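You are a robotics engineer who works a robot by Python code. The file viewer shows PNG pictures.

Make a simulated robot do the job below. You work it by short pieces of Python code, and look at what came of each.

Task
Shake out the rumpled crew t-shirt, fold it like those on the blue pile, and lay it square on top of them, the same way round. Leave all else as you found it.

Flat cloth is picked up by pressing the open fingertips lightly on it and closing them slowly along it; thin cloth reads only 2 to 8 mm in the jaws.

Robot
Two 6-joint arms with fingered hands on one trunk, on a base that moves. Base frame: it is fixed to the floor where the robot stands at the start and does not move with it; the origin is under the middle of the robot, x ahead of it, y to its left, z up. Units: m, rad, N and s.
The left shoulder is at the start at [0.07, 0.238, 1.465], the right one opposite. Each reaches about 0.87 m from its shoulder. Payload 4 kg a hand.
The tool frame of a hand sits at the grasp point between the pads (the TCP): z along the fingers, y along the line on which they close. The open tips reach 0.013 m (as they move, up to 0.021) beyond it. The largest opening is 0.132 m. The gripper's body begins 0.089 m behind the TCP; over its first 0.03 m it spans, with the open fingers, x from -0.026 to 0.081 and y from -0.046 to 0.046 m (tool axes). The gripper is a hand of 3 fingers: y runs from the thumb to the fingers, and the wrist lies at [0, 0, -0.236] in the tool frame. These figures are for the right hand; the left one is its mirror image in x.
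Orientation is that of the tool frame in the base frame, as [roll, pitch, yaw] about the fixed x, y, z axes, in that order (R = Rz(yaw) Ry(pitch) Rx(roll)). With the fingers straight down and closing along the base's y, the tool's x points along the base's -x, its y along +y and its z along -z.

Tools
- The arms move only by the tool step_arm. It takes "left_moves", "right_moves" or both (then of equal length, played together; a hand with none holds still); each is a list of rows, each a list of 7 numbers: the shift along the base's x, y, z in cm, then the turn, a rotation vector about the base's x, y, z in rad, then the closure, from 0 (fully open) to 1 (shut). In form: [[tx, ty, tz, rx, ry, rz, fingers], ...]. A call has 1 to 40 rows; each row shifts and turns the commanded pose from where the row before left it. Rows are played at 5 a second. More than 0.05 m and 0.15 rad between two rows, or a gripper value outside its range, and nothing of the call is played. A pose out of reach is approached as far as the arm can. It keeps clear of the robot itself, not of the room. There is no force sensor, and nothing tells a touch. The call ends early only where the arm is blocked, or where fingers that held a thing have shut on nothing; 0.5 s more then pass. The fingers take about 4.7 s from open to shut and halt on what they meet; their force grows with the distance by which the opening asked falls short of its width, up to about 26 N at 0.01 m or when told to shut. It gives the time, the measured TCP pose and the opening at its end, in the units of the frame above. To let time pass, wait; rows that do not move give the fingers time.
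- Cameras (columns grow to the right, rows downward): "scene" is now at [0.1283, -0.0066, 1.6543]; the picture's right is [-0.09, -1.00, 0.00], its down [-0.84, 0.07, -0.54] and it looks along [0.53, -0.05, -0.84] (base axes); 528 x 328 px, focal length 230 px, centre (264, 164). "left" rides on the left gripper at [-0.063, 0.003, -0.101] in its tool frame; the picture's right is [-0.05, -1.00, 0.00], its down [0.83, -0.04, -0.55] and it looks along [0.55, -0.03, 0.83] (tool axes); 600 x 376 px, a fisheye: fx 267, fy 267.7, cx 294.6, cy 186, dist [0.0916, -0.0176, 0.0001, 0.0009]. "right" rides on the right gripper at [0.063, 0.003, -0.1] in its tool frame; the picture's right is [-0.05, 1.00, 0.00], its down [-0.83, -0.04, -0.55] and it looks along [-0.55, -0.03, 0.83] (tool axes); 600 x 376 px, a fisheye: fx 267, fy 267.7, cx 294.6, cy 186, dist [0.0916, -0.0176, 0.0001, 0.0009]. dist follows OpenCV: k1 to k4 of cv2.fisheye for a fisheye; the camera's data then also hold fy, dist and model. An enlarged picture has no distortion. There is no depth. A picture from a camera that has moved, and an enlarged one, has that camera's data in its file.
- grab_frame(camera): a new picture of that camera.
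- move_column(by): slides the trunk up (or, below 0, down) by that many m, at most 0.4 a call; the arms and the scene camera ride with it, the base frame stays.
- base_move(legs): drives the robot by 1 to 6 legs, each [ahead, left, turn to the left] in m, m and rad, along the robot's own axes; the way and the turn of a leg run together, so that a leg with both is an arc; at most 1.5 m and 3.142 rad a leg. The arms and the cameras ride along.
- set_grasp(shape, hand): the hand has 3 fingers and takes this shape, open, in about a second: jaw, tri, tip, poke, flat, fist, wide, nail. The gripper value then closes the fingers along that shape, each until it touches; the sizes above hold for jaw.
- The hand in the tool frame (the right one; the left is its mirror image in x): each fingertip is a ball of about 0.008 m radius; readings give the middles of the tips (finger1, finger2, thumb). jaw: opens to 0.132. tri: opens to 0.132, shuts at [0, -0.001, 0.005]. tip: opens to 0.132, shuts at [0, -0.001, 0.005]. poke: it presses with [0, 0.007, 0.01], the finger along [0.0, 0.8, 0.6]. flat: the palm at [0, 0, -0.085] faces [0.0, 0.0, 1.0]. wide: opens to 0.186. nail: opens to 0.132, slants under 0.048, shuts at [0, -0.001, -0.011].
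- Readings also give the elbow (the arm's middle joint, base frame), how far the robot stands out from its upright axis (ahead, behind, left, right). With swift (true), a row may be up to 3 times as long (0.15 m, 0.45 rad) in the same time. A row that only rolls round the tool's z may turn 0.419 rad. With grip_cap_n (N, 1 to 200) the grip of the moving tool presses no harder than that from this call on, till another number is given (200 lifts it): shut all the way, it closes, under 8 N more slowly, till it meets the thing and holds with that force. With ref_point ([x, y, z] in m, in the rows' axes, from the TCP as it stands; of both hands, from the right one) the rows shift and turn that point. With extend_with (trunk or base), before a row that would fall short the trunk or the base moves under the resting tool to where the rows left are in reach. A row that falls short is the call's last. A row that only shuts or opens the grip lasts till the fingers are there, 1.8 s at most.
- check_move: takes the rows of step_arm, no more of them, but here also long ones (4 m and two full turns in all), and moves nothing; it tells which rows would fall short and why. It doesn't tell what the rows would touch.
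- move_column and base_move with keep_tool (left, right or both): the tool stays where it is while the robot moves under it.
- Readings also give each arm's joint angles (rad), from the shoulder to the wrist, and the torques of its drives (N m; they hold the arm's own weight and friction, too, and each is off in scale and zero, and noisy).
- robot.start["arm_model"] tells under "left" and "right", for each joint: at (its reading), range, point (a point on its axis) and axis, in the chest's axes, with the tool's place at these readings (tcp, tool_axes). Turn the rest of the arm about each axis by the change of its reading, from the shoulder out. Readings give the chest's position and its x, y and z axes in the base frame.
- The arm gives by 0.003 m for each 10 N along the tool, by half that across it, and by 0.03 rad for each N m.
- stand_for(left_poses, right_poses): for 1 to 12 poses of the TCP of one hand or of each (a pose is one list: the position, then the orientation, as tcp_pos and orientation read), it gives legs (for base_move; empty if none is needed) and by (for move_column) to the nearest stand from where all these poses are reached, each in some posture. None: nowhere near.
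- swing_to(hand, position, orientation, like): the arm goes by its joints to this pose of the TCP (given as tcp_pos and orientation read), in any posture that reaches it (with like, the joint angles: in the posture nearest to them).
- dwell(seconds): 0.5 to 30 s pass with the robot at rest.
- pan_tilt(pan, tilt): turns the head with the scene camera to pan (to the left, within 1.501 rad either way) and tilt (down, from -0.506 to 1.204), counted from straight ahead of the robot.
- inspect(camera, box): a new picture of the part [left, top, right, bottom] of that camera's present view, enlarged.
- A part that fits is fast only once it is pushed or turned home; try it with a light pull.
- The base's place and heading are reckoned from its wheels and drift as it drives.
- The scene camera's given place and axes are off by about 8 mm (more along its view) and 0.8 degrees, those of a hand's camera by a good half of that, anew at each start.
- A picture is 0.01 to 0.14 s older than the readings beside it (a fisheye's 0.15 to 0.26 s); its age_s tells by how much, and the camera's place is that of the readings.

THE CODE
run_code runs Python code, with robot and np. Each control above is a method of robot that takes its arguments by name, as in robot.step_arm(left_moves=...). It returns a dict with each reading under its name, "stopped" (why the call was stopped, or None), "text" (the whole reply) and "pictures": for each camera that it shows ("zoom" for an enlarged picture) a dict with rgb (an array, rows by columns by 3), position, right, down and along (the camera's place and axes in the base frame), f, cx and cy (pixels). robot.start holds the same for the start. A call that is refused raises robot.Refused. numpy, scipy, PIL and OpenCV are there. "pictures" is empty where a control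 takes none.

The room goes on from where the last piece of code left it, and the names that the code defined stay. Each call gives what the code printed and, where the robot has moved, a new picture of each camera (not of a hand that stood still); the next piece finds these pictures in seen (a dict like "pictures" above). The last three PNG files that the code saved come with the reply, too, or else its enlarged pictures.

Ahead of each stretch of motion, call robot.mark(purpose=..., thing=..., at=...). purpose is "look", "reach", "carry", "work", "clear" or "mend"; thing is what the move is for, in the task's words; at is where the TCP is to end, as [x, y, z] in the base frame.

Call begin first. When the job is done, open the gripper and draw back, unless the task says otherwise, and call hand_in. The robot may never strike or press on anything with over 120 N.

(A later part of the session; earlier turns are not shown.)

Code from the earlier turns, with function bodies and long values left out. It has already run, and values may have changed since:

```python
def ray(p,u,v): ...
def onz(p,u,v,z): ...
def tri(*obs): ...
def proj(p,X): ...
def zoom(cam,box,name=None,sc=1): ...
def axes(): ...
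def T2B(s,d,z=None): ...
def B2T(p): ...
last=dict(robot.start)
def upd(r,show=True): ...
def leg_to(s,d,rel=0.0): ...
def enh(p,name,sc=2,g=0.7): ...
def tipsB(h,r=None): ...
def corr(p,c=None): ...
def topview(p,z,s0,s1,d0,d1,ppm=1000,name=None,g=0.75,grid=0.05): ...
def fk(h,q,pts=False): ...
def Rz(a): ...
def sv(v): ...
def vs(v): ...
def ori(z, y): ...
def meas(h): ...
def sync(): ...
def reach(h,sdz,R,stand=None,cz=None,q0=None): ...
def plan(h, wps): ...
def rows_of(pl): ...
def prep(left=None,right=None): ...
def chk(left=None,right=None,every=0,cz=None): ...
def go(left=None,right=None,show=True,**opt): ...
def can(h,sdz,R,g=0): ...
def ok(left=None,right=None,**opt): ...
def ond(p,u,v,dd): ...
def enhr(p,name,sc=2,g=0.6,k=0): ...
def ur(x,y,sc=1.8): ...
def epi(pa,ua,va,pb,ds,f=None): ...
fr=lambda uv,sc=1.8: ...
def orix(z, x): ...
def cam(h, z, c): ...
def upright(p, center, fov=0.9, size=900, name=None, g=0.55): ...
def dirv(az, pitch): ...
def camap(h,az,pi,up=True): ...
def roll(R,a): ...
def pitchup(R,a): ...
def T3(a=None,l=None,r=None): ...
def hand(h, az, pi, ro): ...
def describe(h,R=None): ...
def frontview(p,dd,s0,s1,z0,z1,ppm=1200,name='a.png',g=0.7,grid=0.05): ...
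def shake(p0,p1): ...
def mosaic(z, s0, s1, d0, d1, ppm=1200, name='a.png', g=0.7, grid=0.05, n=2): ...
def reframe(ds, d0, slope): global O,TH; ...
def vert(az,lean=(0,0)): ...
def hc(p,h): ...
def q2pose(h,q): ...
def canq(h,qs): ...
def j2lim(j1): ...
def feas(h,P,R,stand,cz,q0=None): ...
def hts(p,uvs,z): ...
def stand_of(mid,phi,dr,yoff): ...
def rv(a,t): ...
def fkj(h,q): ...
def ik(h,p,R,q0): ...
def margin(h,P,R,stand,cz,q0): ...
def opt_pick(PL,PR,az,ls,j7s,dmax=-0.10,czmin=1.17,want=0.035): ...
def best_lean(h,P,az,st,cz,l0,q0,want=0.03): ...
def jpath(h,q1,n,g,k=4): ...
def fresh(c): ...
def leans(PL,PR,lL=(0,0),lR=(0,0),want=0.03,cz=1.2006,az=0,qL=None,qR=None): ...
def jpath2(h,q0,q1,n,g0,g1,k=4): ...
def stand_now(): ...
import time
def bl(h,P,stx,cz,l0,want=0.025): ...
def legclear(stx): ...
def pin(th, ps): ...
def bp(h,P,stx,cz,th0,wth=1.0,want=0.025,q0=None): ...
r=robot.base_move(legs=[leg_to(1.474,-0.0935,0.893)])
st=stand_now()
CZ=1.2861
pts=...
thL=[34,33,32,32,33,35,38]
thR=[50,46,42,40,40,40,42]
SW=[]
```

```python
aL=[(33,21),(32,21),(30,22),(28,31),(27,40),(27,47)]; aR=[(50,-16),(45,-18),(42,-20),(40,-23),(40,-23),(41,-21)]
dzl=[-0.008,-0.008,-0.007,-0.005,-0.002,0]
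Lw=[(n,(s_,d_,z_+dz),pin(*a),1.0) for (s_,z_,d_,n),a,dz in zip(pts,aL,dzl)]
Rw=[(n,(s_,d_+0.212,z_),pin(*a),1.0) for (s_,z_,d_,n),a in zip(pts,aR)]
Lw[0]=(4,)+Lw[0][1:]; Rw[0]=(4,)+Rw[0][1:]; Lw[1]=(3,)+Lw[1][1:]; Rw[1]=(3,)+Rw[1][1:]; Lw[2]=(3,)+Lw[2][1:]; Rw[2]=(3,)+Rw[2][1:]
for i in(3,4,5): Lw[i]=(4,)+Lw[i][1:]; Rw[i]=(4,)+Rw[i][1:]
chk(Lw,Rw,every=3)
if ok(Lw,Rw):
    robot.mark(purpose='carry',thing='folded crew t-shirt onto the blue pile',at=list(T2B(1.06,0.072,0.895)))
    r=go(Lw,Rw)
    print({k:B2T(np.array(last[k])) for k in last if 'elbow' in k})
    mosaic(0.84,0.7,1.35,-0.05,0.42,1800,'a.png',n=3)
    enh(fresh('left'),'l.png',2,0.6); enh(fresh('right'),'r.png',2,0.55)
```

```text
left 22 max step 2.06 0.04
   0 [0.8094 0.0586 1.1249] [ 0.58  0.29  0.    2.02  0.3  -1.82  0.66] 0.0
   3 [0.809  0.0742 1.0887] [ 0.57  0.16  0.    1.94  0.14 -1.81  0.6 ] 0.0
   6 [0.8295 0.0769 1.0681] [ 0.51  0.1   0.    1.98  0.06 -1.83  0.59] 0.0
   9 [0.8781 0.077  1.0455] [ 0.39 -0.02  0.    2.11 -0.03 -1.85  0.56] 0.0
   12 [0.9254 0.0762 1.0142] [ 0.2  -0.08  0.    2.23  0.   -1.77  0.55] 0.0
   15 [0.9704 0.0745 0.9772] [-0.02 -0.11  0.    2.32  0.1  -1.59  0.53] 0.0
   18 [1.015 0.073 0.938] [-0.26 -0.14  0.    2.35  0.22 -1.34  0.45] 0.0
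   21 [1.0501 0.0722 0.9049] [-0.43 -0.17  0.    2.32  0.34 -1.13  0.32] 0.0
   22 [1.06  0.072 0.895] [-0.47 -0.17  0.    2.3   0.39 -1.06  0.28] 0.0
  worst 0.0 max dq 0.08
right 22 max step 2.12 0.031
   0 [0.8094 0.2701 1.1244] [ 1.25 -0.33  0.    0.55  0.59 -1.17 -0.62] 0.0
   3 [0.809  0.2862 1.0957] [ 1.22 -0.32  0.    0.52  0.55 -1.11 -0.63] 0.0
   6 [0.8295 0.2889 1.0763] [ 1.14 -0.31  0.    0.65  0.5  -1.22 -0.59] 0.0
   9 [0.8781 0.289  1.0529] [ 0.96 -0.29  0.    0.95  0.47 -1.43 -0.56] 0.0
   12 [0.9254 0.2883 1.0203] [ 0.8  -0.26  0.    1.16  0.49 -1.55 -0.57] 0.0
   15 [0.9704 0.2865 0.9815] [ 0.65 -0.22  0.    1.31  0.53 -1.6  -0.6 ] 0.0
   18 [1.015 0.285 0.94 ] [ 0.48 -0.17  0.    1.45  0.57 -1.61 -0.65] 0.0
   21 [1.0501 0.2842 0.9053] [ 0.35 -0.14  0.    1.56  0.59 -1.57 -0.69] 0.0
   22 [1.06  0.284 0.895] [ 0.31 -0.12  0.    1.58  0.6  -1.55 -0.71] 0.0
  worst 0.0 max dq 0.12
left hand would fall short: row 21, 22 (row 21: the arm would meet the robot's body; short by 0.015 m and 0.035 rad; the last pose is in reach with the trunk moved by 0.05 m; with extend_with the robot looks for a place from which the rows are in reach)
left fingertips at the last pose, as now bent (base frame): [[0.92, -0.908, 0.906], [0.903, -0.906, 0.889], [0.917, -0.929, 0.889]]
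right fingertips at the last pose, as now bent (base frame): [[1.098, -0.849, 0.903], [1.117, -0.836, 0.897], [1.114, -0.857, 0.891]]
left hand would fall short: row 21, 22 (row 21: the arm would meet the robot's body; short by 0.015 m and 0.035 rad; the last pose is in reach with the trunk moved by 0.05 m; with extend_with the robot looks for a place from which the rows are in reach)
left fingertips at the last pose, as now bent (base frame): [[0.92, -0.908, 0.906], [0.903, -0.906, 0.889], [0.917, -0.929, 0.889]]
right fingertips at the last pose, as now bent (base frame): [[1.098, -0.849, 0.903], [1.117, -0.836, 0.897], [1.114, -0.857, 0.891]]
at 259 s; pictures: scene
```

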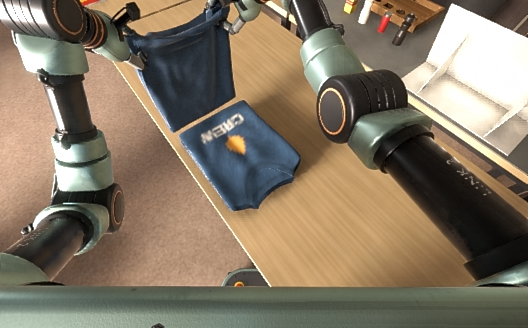

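```python
def sweep(aL,aR,k=7):
    ns=[4,3,3,4,4,4,3]; dzl=[-0.008,-0.008,-0.007,-0.005,-0.002,0,0]
    Lw=[(n,(s_,d_,z_+dz),pin(*a),1.0) for (s_,z_,d_,_),n,a,dz in zip(pts,ns,aL,dzl)]
    Rw=[(n,(s_,d_+0.212,z_),pin(*a),1.0) for (s_,z_,d_,_),n,a in zip(pts,ns,aR)]
    return Lw[:k],Rw[:k]
aR=[(50,-16),(45,-18),(42,-20),(40,-23),(40,-23),(41,-21),(43,-17)]
for e in([(30,42),(32,51),(35,57)],[(27,42),(27,50),(27,55)],[(25,41),(22,48),(20,51)],[(25,41),(18,46),(12,47)]):
    aL=[(33,21),(32,21),(30,22),(29,32)]+e
    print(e,ok(*sweep(aL,aR)),[round(margin('left',(p[0],p[2],p[1]),pin(*a),st,CZ,[0,-0.1,0,2.2,0.4,-1.1,0.3])[0],3) for p,a in zip(pts[4:],e)])
```

```text
[(30, 42), (32, 51), (35, 57)] True [np.float64(0.02), np.float64(0.025), np.float64(0.026)]
[(27, 42), (27, 50), (27, 55)] True [np.float64(0.064), np.float64(0.054), np.float64(0.045)]
[(25, 41), (22, 48), (20, 51)] True [np.float64(0.067), np.float64(0.066), np.float64(0.032)]
[(25, 41), (18, 46), (12, 47)] True [np.float64(0.067), np.float64(0.073), np.float64(0.046)]
at 259 s; pictures: scene
```

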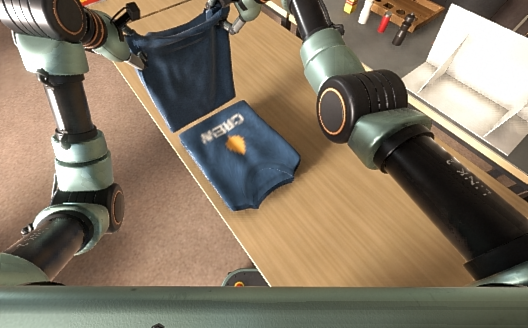

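```python
aL=[(33,21),(32,21),(30,22),(29,32),(29,42),(30,51),(32,56)]
if ok(*sweep(aL,aR)):
    robot.mark(purpose='carry',thing='folded crew t-shirt onto the blue pile',at=list(T2B(1.06,0.072,0.895)))
    r=go(*sweep(aL,aR,6))
    print({k:B2T(np.array(last[k])) for k in last if 'elbow' in k})
    mosaic(0.84,0.7,1.35,-0.05,0.42,1800,'a.png',n=3)
    enh(fresh('left'),'l.png',2,0.6); enh(fresh('right'),'r.png',2,0.55)
```

```text
t 264.4 stopped None
left sdz [1.0598 0.0719 0.8959] gap 0.0089 q [-0.503, -0.098, 0.0, 2.276, 0.504, -0.949, 0.222]
right sdz [1.0596 0.2835 0.8953] gap 0.0115 q [0.311, -0.127, 0.0, 1.58, 0.597, -1.559, -0.707]
robot sd [ 1.4787 -0.1   ] rel head 0.891 chest z 1.2861
left err [-0.0002 -0.0001  0.0009] 0.003
right err [-0.0004 -0.0005  0.0003] 0.007
{'left_elbow': array([ 1.3914, -0.296 ,  0.993 ]), 'right_elbow': array([1.4481, 0.177 , 0.993 ])}
at 265 s; pictures: scene, right, left, a.png, l.png, r.png
```

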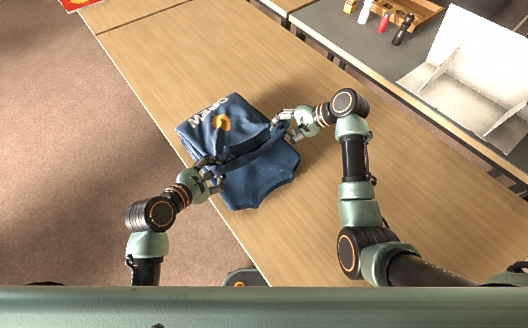

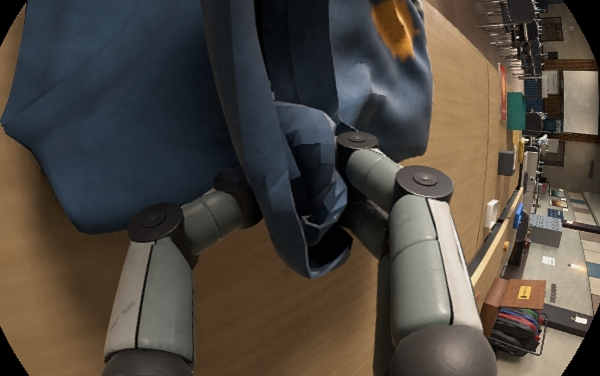

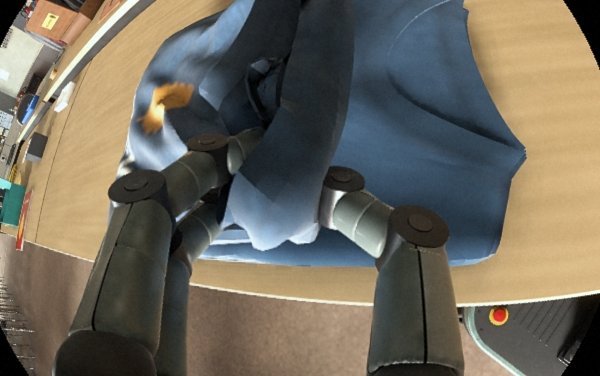

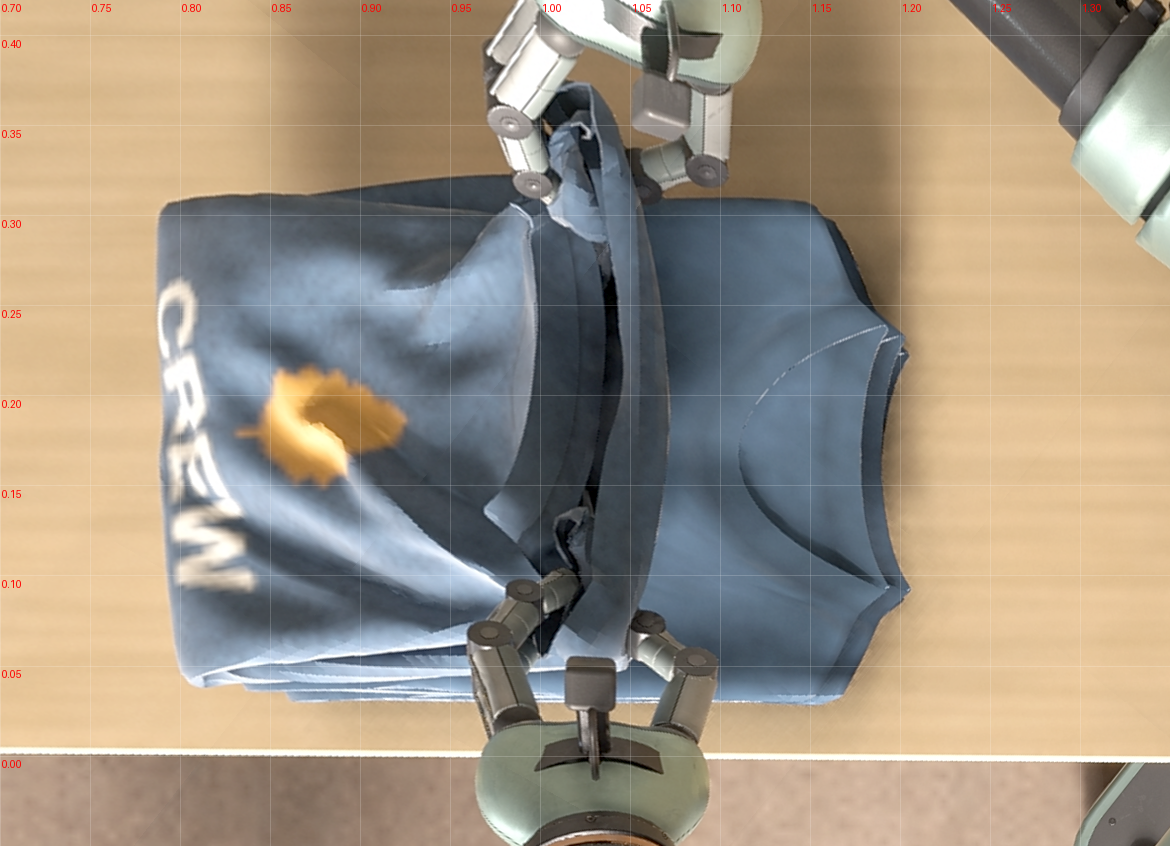

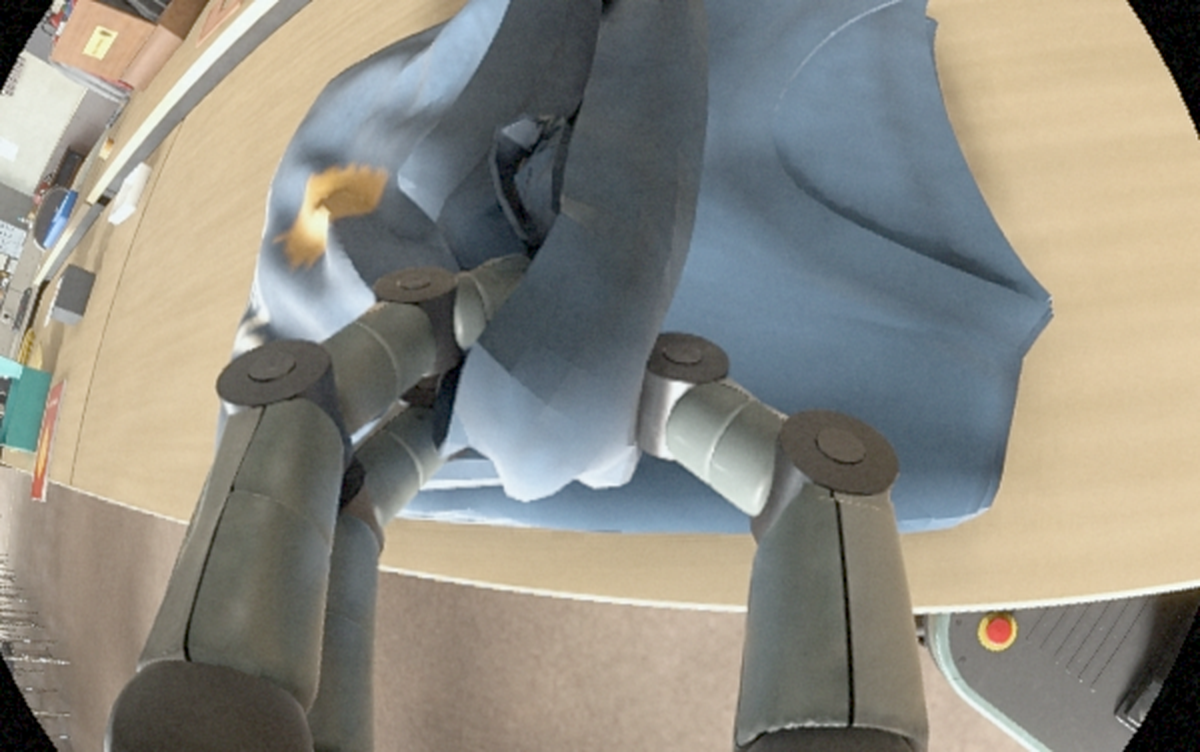

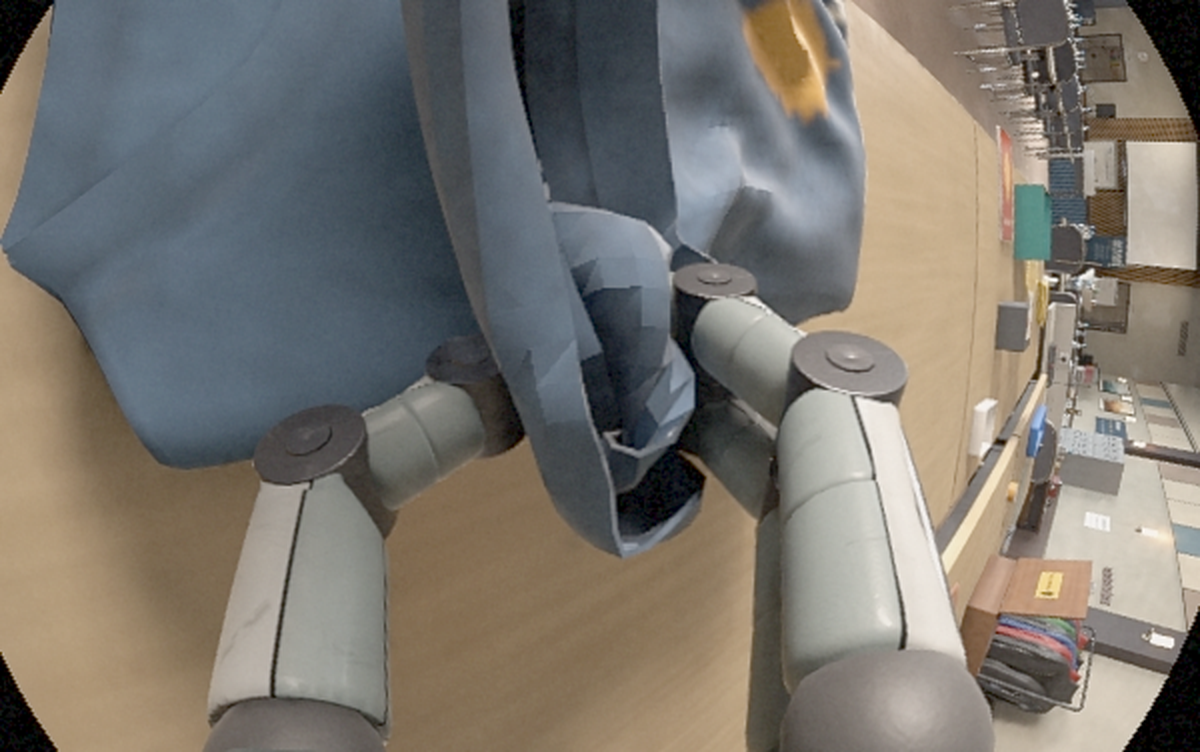

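```python
enh(zoom('scene',[240,100,310,165]),'a.png',1.8,0.6)
enh(zoom('scene',[175,130,250,200]),'b.png',1.8,0.6)
enh(zoom('left',[170,20,370,270]),'l.png',1.6,0.55)
```

```text
at 265 s; pictures: a.png, b.png, l.png
```

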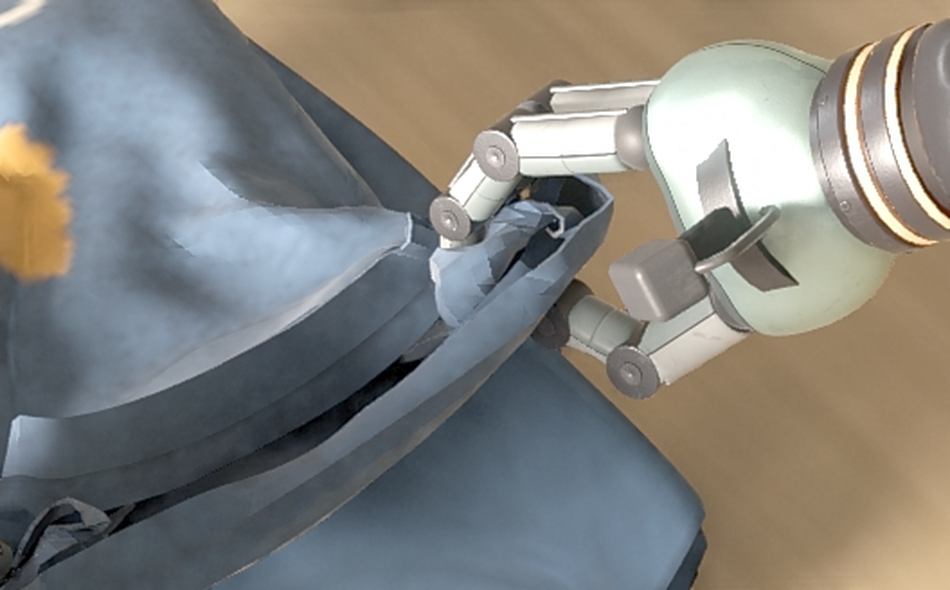

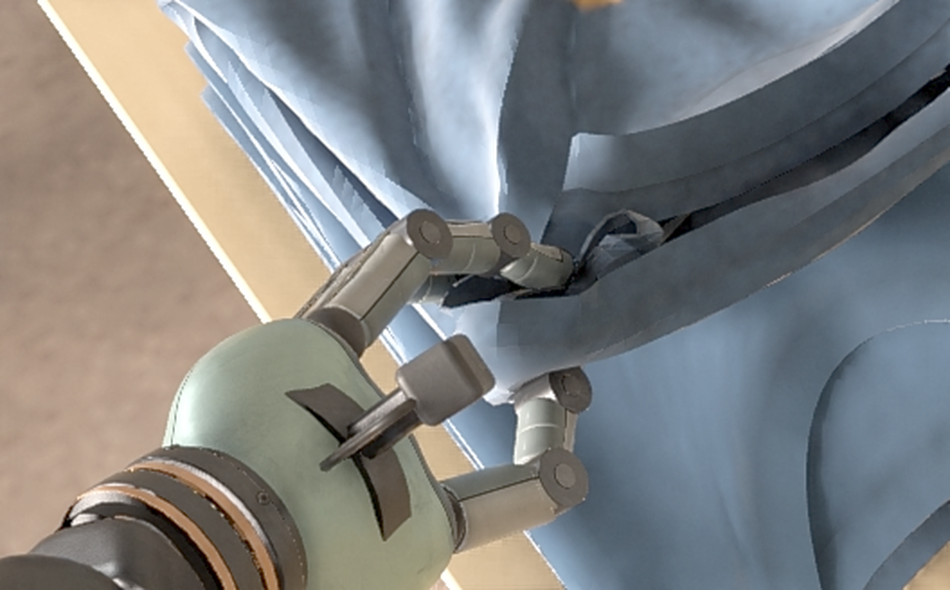

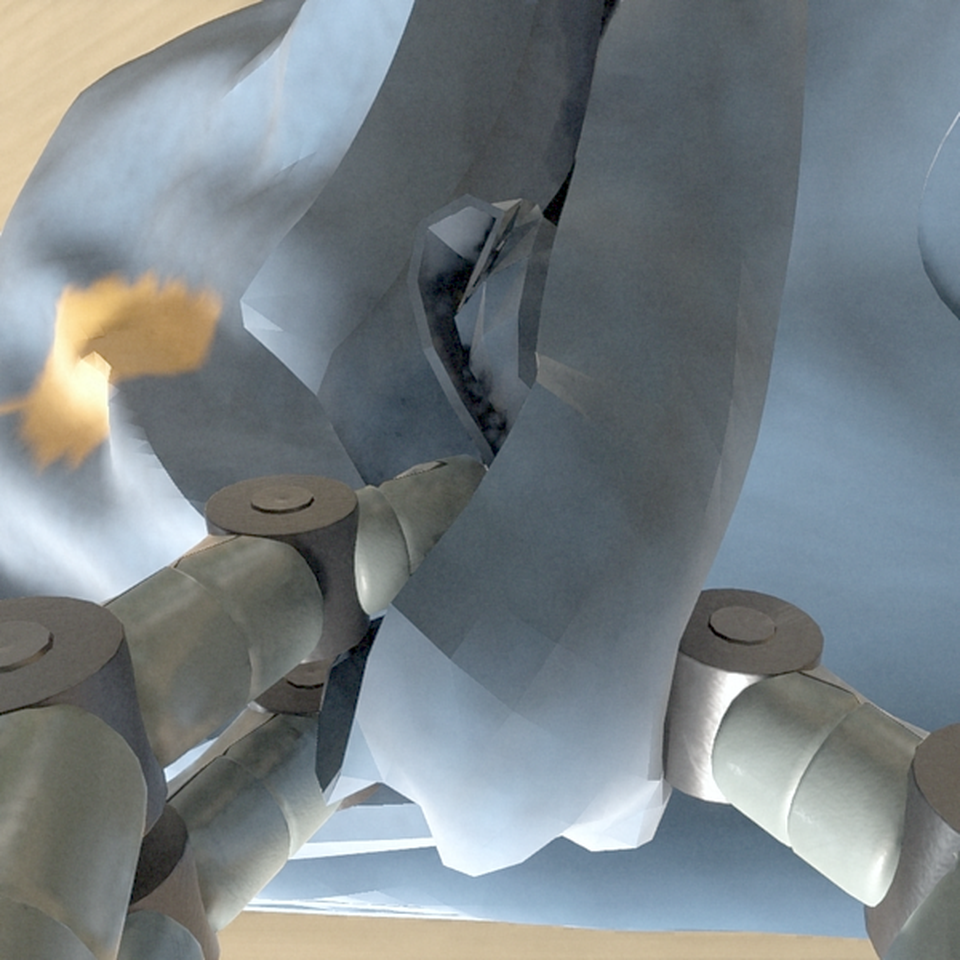

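```python
Lw=[(3,(1.070,0.071,0.868),pin(32,54),1.0),(9,(1.085,0.066,0.874),pin(32,56),0.6),(5,(1.10,0.005,0.905),pin(30,52),0.55)]
Rw=[(3,(1.072,0.283,0.866),pin(42,-20),1.0),(9,(1.088,0.286,0.874),pin(42,-18),0.6),(5,(1.115,0.345,0.91),pin(40,-15),0.55)]
chk(Lw,Rw,every=3)
if ok(Lw,Rw):
    robot.mark(purpose='carry',thing='folded crew t-shirt onto the blue pile',at=list(T2B(1.07,0.071,0.868)))
    r=go(Lw[:1],Rw[:1],show=False)
    robot.mark(purpose='clear',thing='folded crew t-shirt',at=list(T2B(1.10,0.005,0.905)))
    r=go(Lw[1:],Rw[1:])
    mosaic(0.84,0.7,1.35,-0.05,0.42,1800,'a.png',n=3)
    enh(fresh('left'),'l.png',2,0.6); enh(fresh('right'),'r.png',2,0.55)
```

```text
left 17 max step 1.89 0.021
   0 [1.06  0.072 0.895] [-0.5  -0.1   0.    2.27  0.51 -0.94  0.22] 0.0
   3 [1.07  0.071 0.868] [-0.54 -0.08  0.    2.17  0.65 -0.79  0.06] 0.0
   6 [1.0756 0.0699 0.8687] [-0.56 -0.08  0.    2.18  0.67 -0.79  0.03] 0.0
   9 [1.0797 0.0686 0.8707] [-0.58 -0.08  0.    2.19  0.69 -0.78  0.02] 0.0
   12 [1.085 0.066 0.874] [-0.6  -0.08  0.    2.2   0.71 -0.78 -0.  ] 0.0
   15 [1.0933 0.0377 0.8888] [-0.68 -0.01  0.    2.31  0.66 -0.79  0.13] 0.0
   17 [1.1   0.005 0.905] [-0.77  0.16  0.    2.42  0.63 -0.74  0.32] 0.0
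  worst 0.0 max dq 0.11
right 17 max step 1.99 0.013
   0 [1.06  0.284 0.895] [ 0.31 -0.12  0.    1.57  0.6  -1.55 -0.71] 0.0
   3 [1.072 0.283 0.866] [ 0.25 -0.11  0.    1.56  0.62 -1.47 -0.76] 0.0
   6 [1.0778 0.2833 0.8669] [ 0.23 -0.1   0.    1.6   0.62 -1.47 -0.75] 0.0
   9 [1.0819 0.2843 0.8696] [ 0.21 -0.1   0.    1.62  0.61 -1.48 -0.74] 0.0
   12 [1.088 0.286 0.874] [ 0.2  -0.09  0.    1.66  0.61 -1.49 -0.73] 0.0
   15 [1.102  0.3131 0.8913] [ 0.23 -0.02  0.    1.7   0.64 -1.53 -0.68] 0.0
   17 [1.115 0.345 0.91 ] [ 0.27  0.07  0.    1.71  0.7  -1.57 -0.63] 0.0
  worst 0.0 max dq 0.05
every row is in reach
left fingertips at the last pose, as now bent (base frame): [[0.87, -0.97, 0.917], [0.853, -0.966, 0.9], [0.867, -0.988, 0.898]]
right fingertips at the last pose, as now bent (base frame): [[1.173, -0.88, 0.917], [1.194, -0.868, 0.913], [1.189, -0.888, 0.906]]
t 269.6 stopped None
left sdz [1.1007 0.0044 0.9059] gap 0.0585 q [-0.785, 0.162, 0.0, 2.428, 0.627, -0.73, 0.316]
right sdz [1.1152 0.344  0.9106] gap 0.0588 q [0.264, 0.07, 0.0, 1.724, 0.705, -1.571, -0.628]
robot sd [ 1.4787 -0.1   ] rel head 0.891 chest z 1.2861
left err [ 0.0007 -0.0006  0.0009] 0.006
right err [ 0.0002 -0.001   0.0006] 0.004
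at 270 s; pictures: scene, right, left, a.png, l.png, r.png
```

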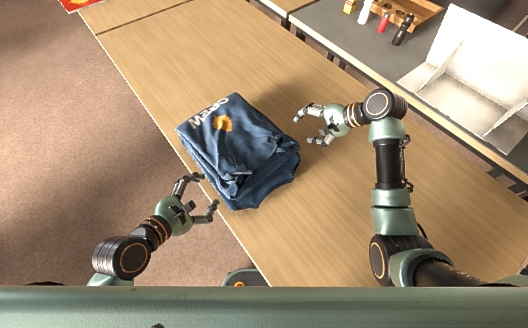

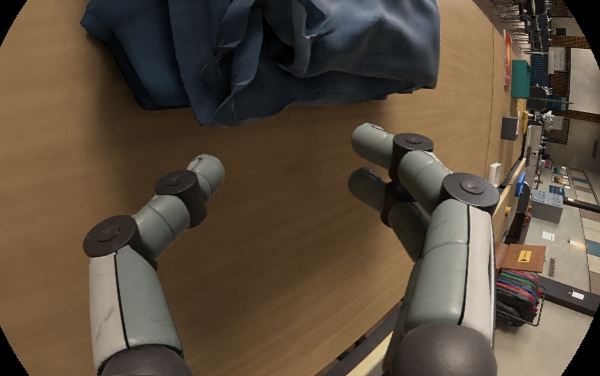

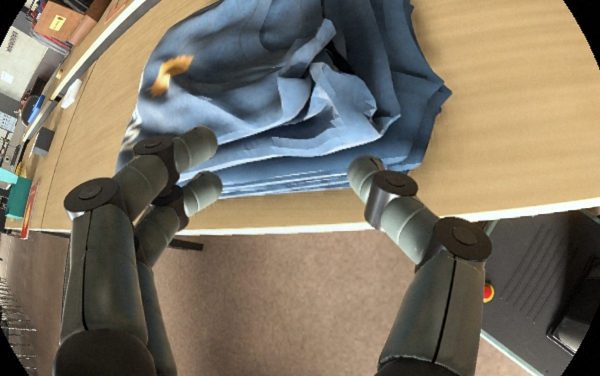

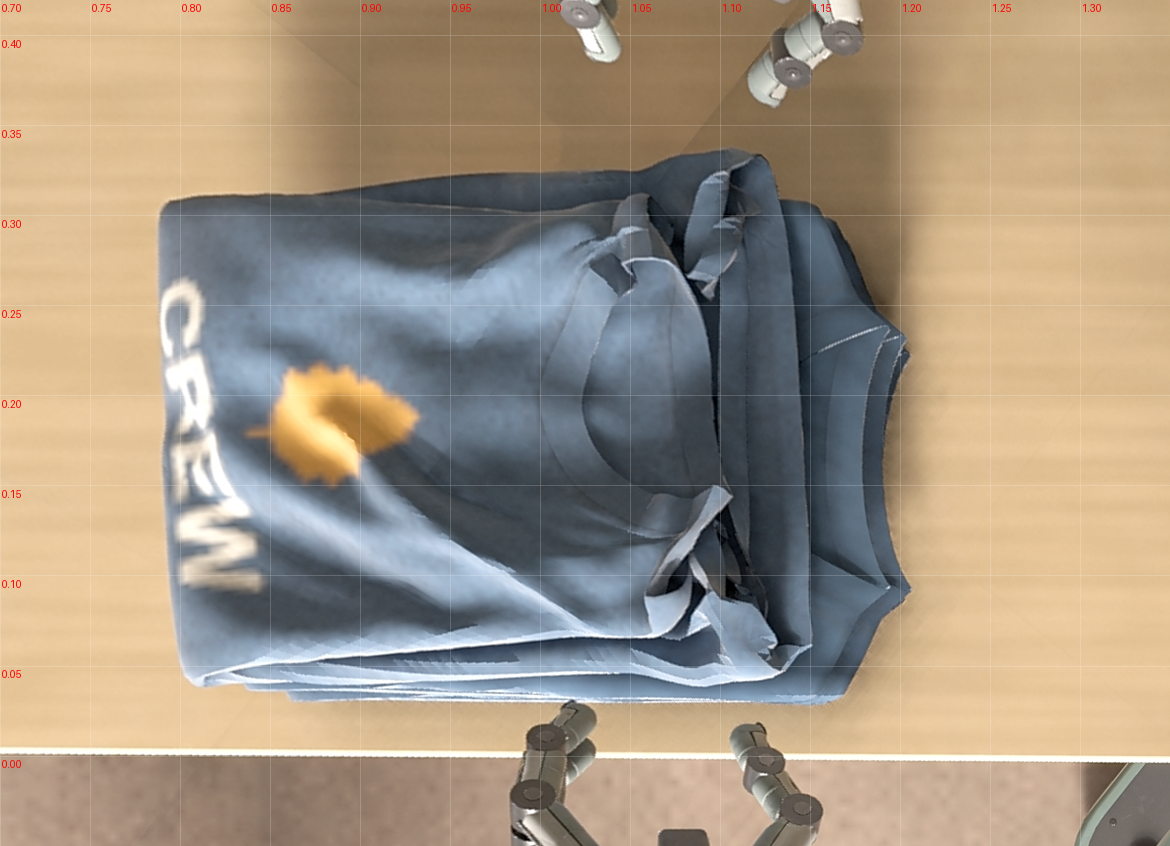

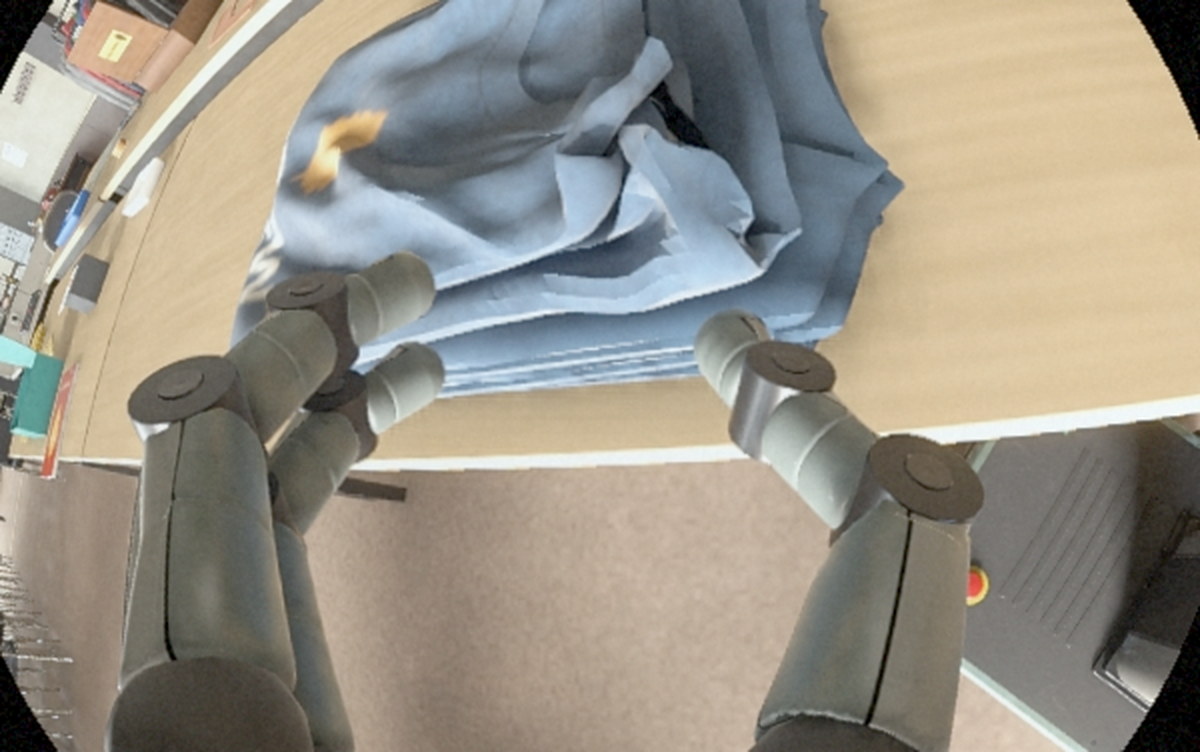

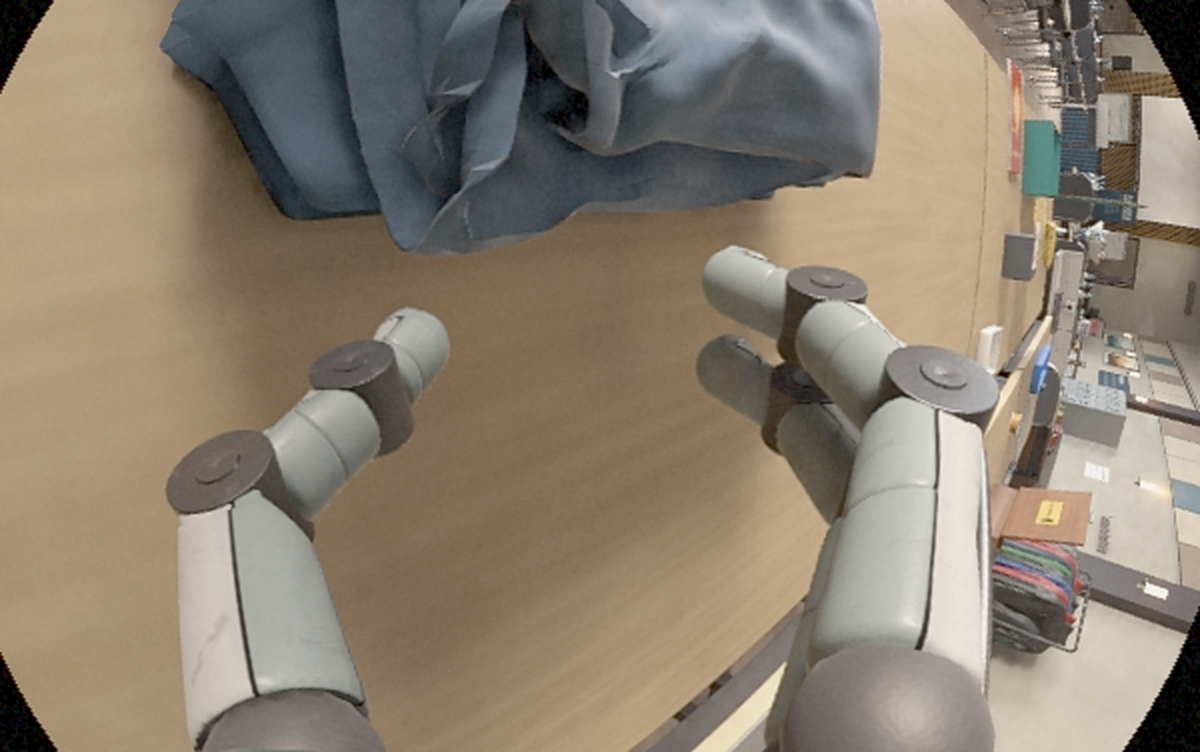

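```python
psN=corr(zoom('scene',[210,160,265,205])); enh(psN,'a.png',2,0.6)
psF=corr(zoom('scene',[255,125,305,170])); enh(psF,'b.png',2,0.6)
plz=hc(zoom('left',[230,0,420,170]),'left'); enh(plz,'l.png',1.6,0.7)
print(psN['rgb'].shape,plz['rgb'].shape)
```

```text
(328, 528, 3) (600, 600, 3)
at 270 s; pictures: a.png, b.png, l.png
```

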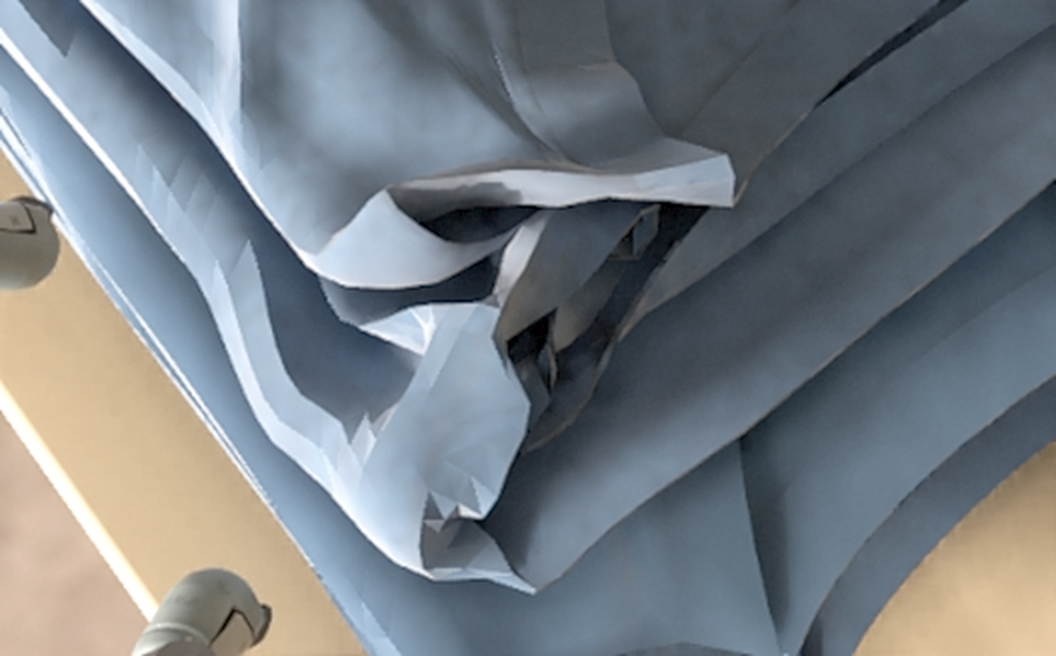

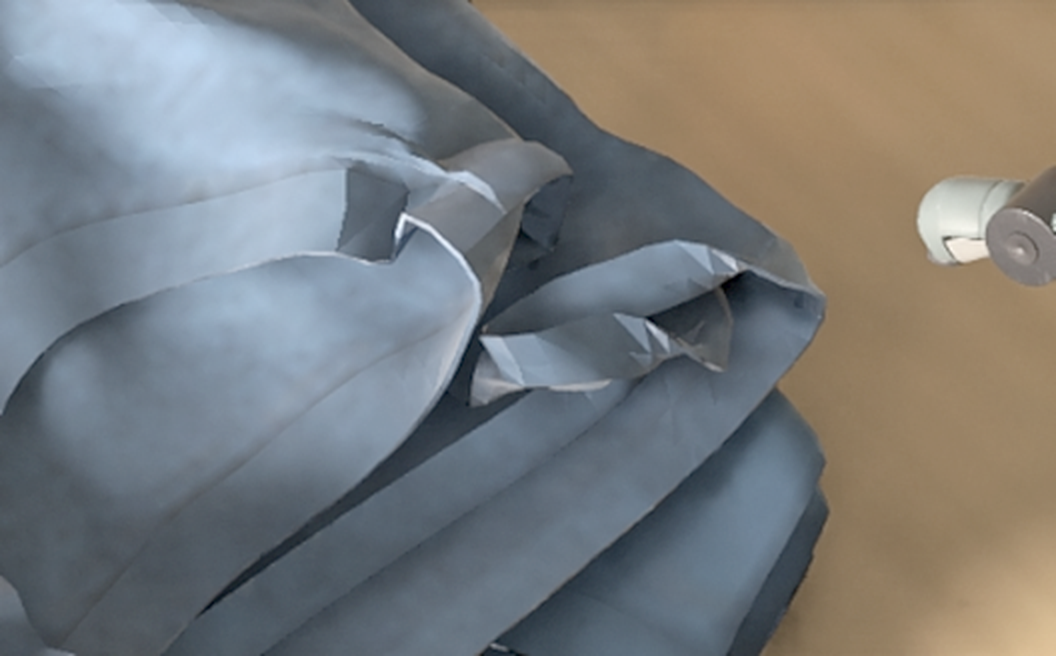

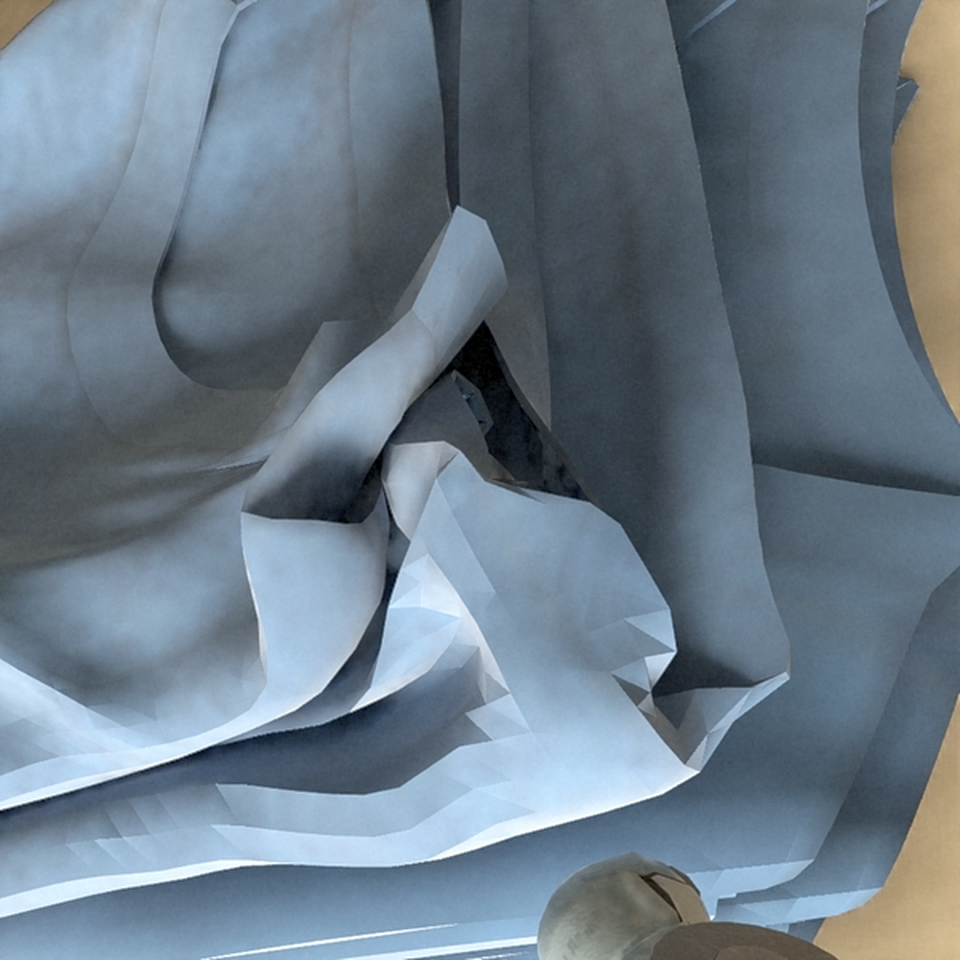

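```python
prz=hc(zoom('right',[190,0,360,135]),'right'); enh(prz,'r.png',1.6,0.5)
ps0=corr(zoom('scene',[170,85,310,215])); enh(ps0,'c.png',2.2,0.65)
```

```text
at 270 s; pictures: r.png, c.png
```

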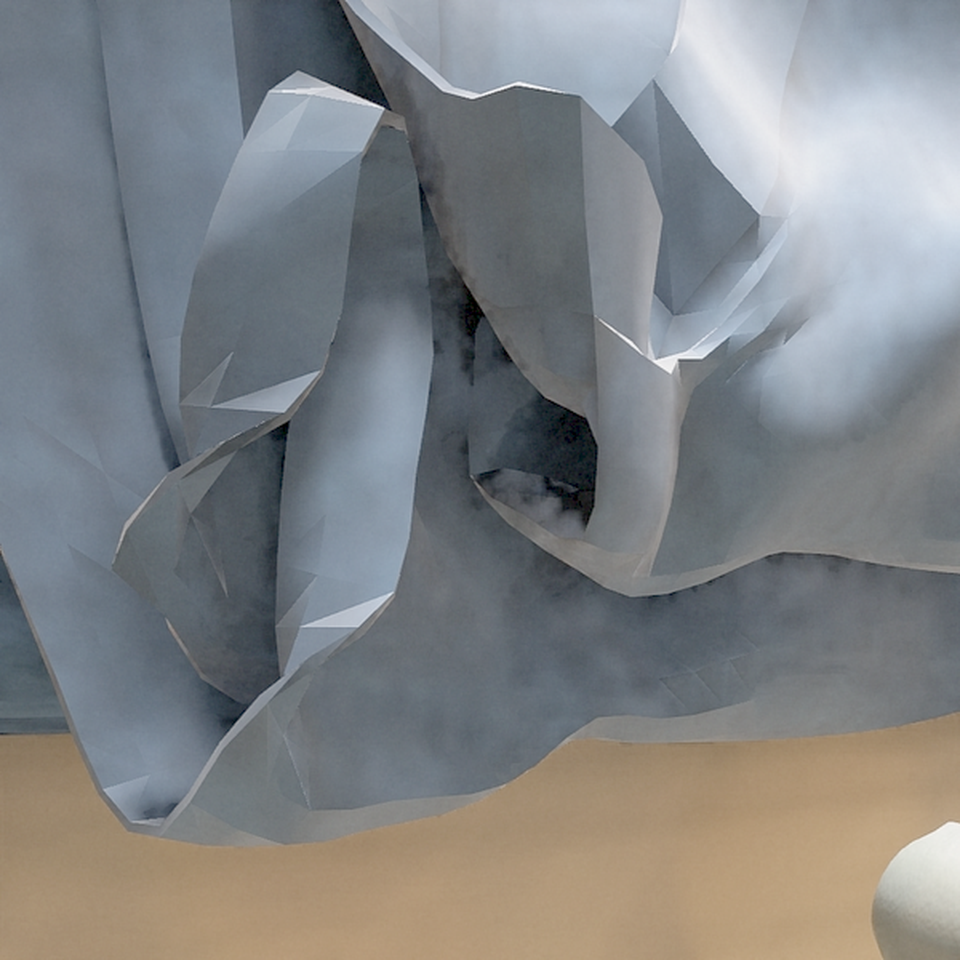

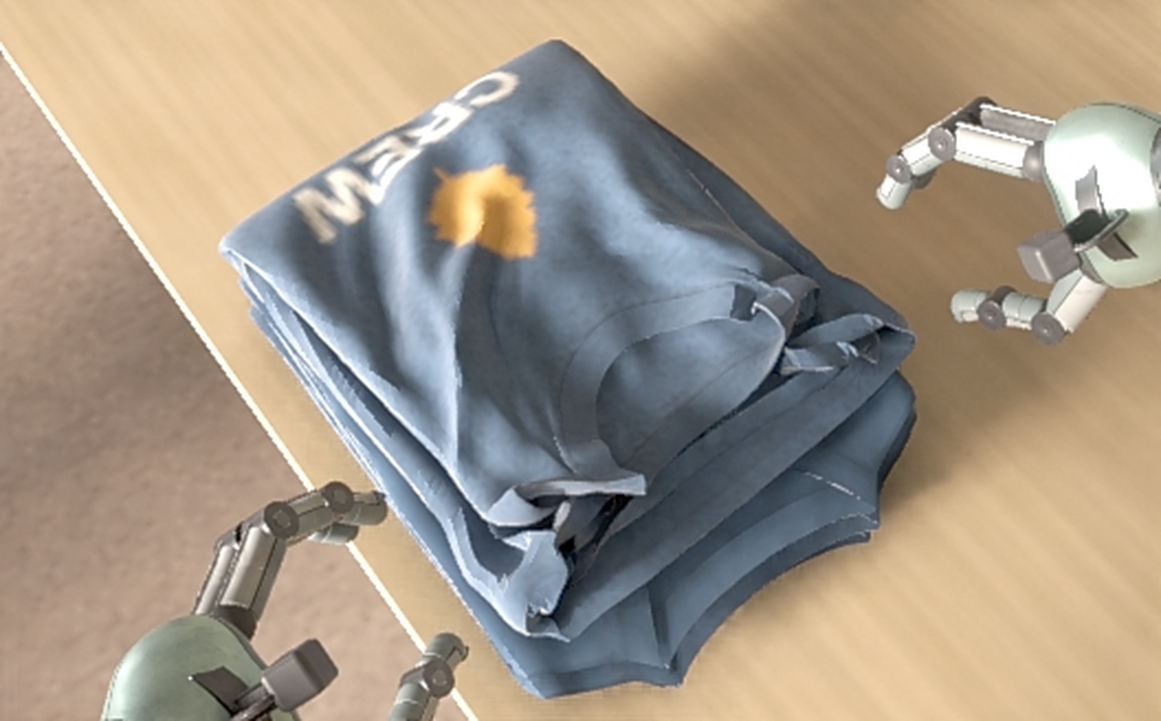

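```python
for nm,(a,b) in {'N collar tip':((728,156),(458,207)),'N collar tip b':((735,205),(506,285)),'N shoulder top':((388,190),(243,513)),'N shoulder base':((305,262),(265,700)),'N flap in':((520,232),(385,480)),'N hemflap top':((497,308),(455,455)),'N hem corner':((533,592),(788,670)),'N hem corner2':((430,577),(697,770)),'N hemflap2':((480,517),(675,652))}.items():
    X,e=tri((psN,a[0]/2,a[1]/2),(plz,b[0]/1.6,b[1]/1.6)); print(nm,B2T(X),e)
for nm,(a,b) in {'F collar tip':((405,215),(583,97)),'F seam':((465,172),(665,370)),'F shoulder':((540,143),(635,590)),'F flap':((555,250),(472,477)),'F hemflap tip':((482,338),(385,110)),'F hemflap top':((675,242),(392,597)),'F hemflap3':((615,315),(322,372)),'F hem corner':((822,300),(130,828)),'F collar front':((346,168),(760,215))}.items():
    X,e=tri((psF,a[0]/2,a[1]/2),(prz,b[0]/1.6,b[1]/1.6)); print(nm,B2T(X),e)
```

```text
N collar tip [1.1126 0.1411 0.8742] [0.0001, 0.0001]
N collar tip b [1.1155 0.1397 0.8585] [0.0, 0.0]
N shoulder top [1.0833 0.0807 0.8878] [0.0001, 0.0001]
N shoulder base [1.0768 0.0621 0.8685] [0.0001, 0.0001]
N flap in [1.0962 0.1003 0.8653] [0.0001, 0.0001]
N hemflap top [1.1142 0.0841 0.8814] [0.0001, 0.0001]
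N hem corner [1.1521 0.0614 0.8431] [0.0004, 0.0004]
N hem corner2 [1.1382 0.0467 0.8459] [0.0001, 0.0001]
N hemflap2 [1.1381 0.0602 0.8567] [0.0002, 0.0002]
F collar tip [1.073  0.2527 0.8785] [0.006, 0.006]
F seam [1.0641 0.2752 0.8734] [0.0008, 0.0008]
F shoulder [1.0627 0.2986 0.8641] [0.0001, 0.0001]
F flap [1.0838 0.2855 0.8582] [0.0001, 0.0001]
F hemflap tip [1.0966 0.2535 0.8671] [0.0008, 0.0008]
F hemflap top [1.1049 0.3005 0.8718] [0.0, 0.0]
F hemflap3 [1.1099 0.279  0.8697] [0.0003, 0.0003]
F hem corner [1.1314 0.3229 0.858 ] [0.001, 0.001]
F collar front [1.0462 0.2561 0.8721] [0.0007, 0.0007]
at 270 s; pictures: none, as the robot has not moved
```

```python
st=stand_now(); print(st)
qL=[-0.5,-0.1,0,2.2,0.6,-0.9,0.2]; qR=[0.25,-0.1,0,1.6,0.6,-1.5,-0.7]
for stx,cz in((st,1.286),(st,1.36),((1.50,-0.10,0.80),1.286),((1.52,-0.11,0.78),1.286),((1.55,-0.15,0.8),1.286),((1.55,-0.13,0.7),1.286)):
    print(np.round(stx,3),cz,round(legclear(stx),3))
    for PL,PR in(((1.075,0.072,0.872),(1.055,0.288,0.87)),((1.15,0.058,0.875),(1.14,0.293,0.875))):
        a=bp('left',PL,stx,cz,10,2,q0=qL); b=bp('right',PR,stx,cz,10,2,q0=qR)
        print('   L',a[0],a[1],a[2],' R',b[0],b[1],b[2][[0,1,3,5]])
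```

```text
(np.float64(1.4751372094124997), np.float64(-0.098446979580503), 0.8921959688353971)
[ 1.475 -0.098  0.892] 1.286 0.051
   L [ 3. 35.] 0.025 [-0.23 -0.13  0.    2.2   0.34 -1.56  0.67]  R [  9. -21.] 0.025 [ 0.66 -0.23  1.08 -1.81]
   L [-2. 48.] 0.025 [-0.53 -0.13  0.    2.32  0.59 -1.33  0.59]  R [ 17. -18.] 0.025 [ 0.33 -0.14  1.64 -1.91]
[ 1.475 -0.098  0.892] 1.36 0.051
   L [ 4. 33.] 0.025 [-0.27 -0.13  0.    2.01  0.31 -1.34  0.59]  R [  9. -18.] 0.025 [ 0.64 -0.23  0.89 -1.58]
   L [-1. 45.] 0.025 [-0.53 -0.13  0.    2.1   0.59 -1.15  0.46]  R [ 12. -18.] 0.025 [ 0.34 -0.14  1.4  -1.76]
[ 1.5 -0.1  0.8] 1.286 0.048
   L [ 8. 23.] 0.025 [-0.16 -0.13  0.    2.22  0.09 -1.69  0.73]  R [  7. -24.] 0.025 [ 0.96 -0.3   0.52 -1.6 ]
   L [ 2. 35.] 0.025 [-0.45 -0.13  0.    2.38  0.33 -1.5   0.73]  R [ 13. -28.] 0.025 [ 0.57 -0.21  1.2  -1.91]
[ 1.52 -0.11  0.78] 1.286 0.043
   L [10. 19.] 0.025 [-0.09 -0.13  0.    2.16  0.01 -1.72  0.73]  R [ 16. -23.] 0.024 [ 0.95 -0.3   0.51 -1.48]
   L [ 4. 31.] 0.025 [-0.36 -0.13  0.    2.34  0.25 -1.57  0.76]  R [  9. -27.] 0.025 [ 0.71 -0.24  0.97 -1.85]
[ 1.55 -0.15  0.8 ] 1.286 0.049
   L [ 9. 21.] 0.025 [ 0.06 -0.13  0.    1.98  0.04 -1.69  0.74]  R [ 19. -11.] 0.024 [ 0.97 -0.3   0.51 -1.32]
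   L [ 2. 34.] 0.025 [-0.19 -0.13  0.    2.19  0.28 -1.57  0.77]  R [  9. -14.] 0.025 [ 0.78 -0.26  0.92 -1.72]
[ 1.55 -0.13  0.7 ] 1.286 0.039
   L [10. 19.] 0.085 [-0.04  0.08  0.    2.11  0.16 -1.71  0.91]  R [ 40. -23.] 0.02 [ 0.89 -0.3   0.48 -1.18]
   L [ 8. 23.] 0.025 [-0.24 -0.13  0.    2.3   0.05 -1.68  0.81]  R [ 11. -25.] 0.025 [ 0.96 -0.3   0.51 -1.6 ]
at 270 s; pictures: none, as the robot has not moved
```

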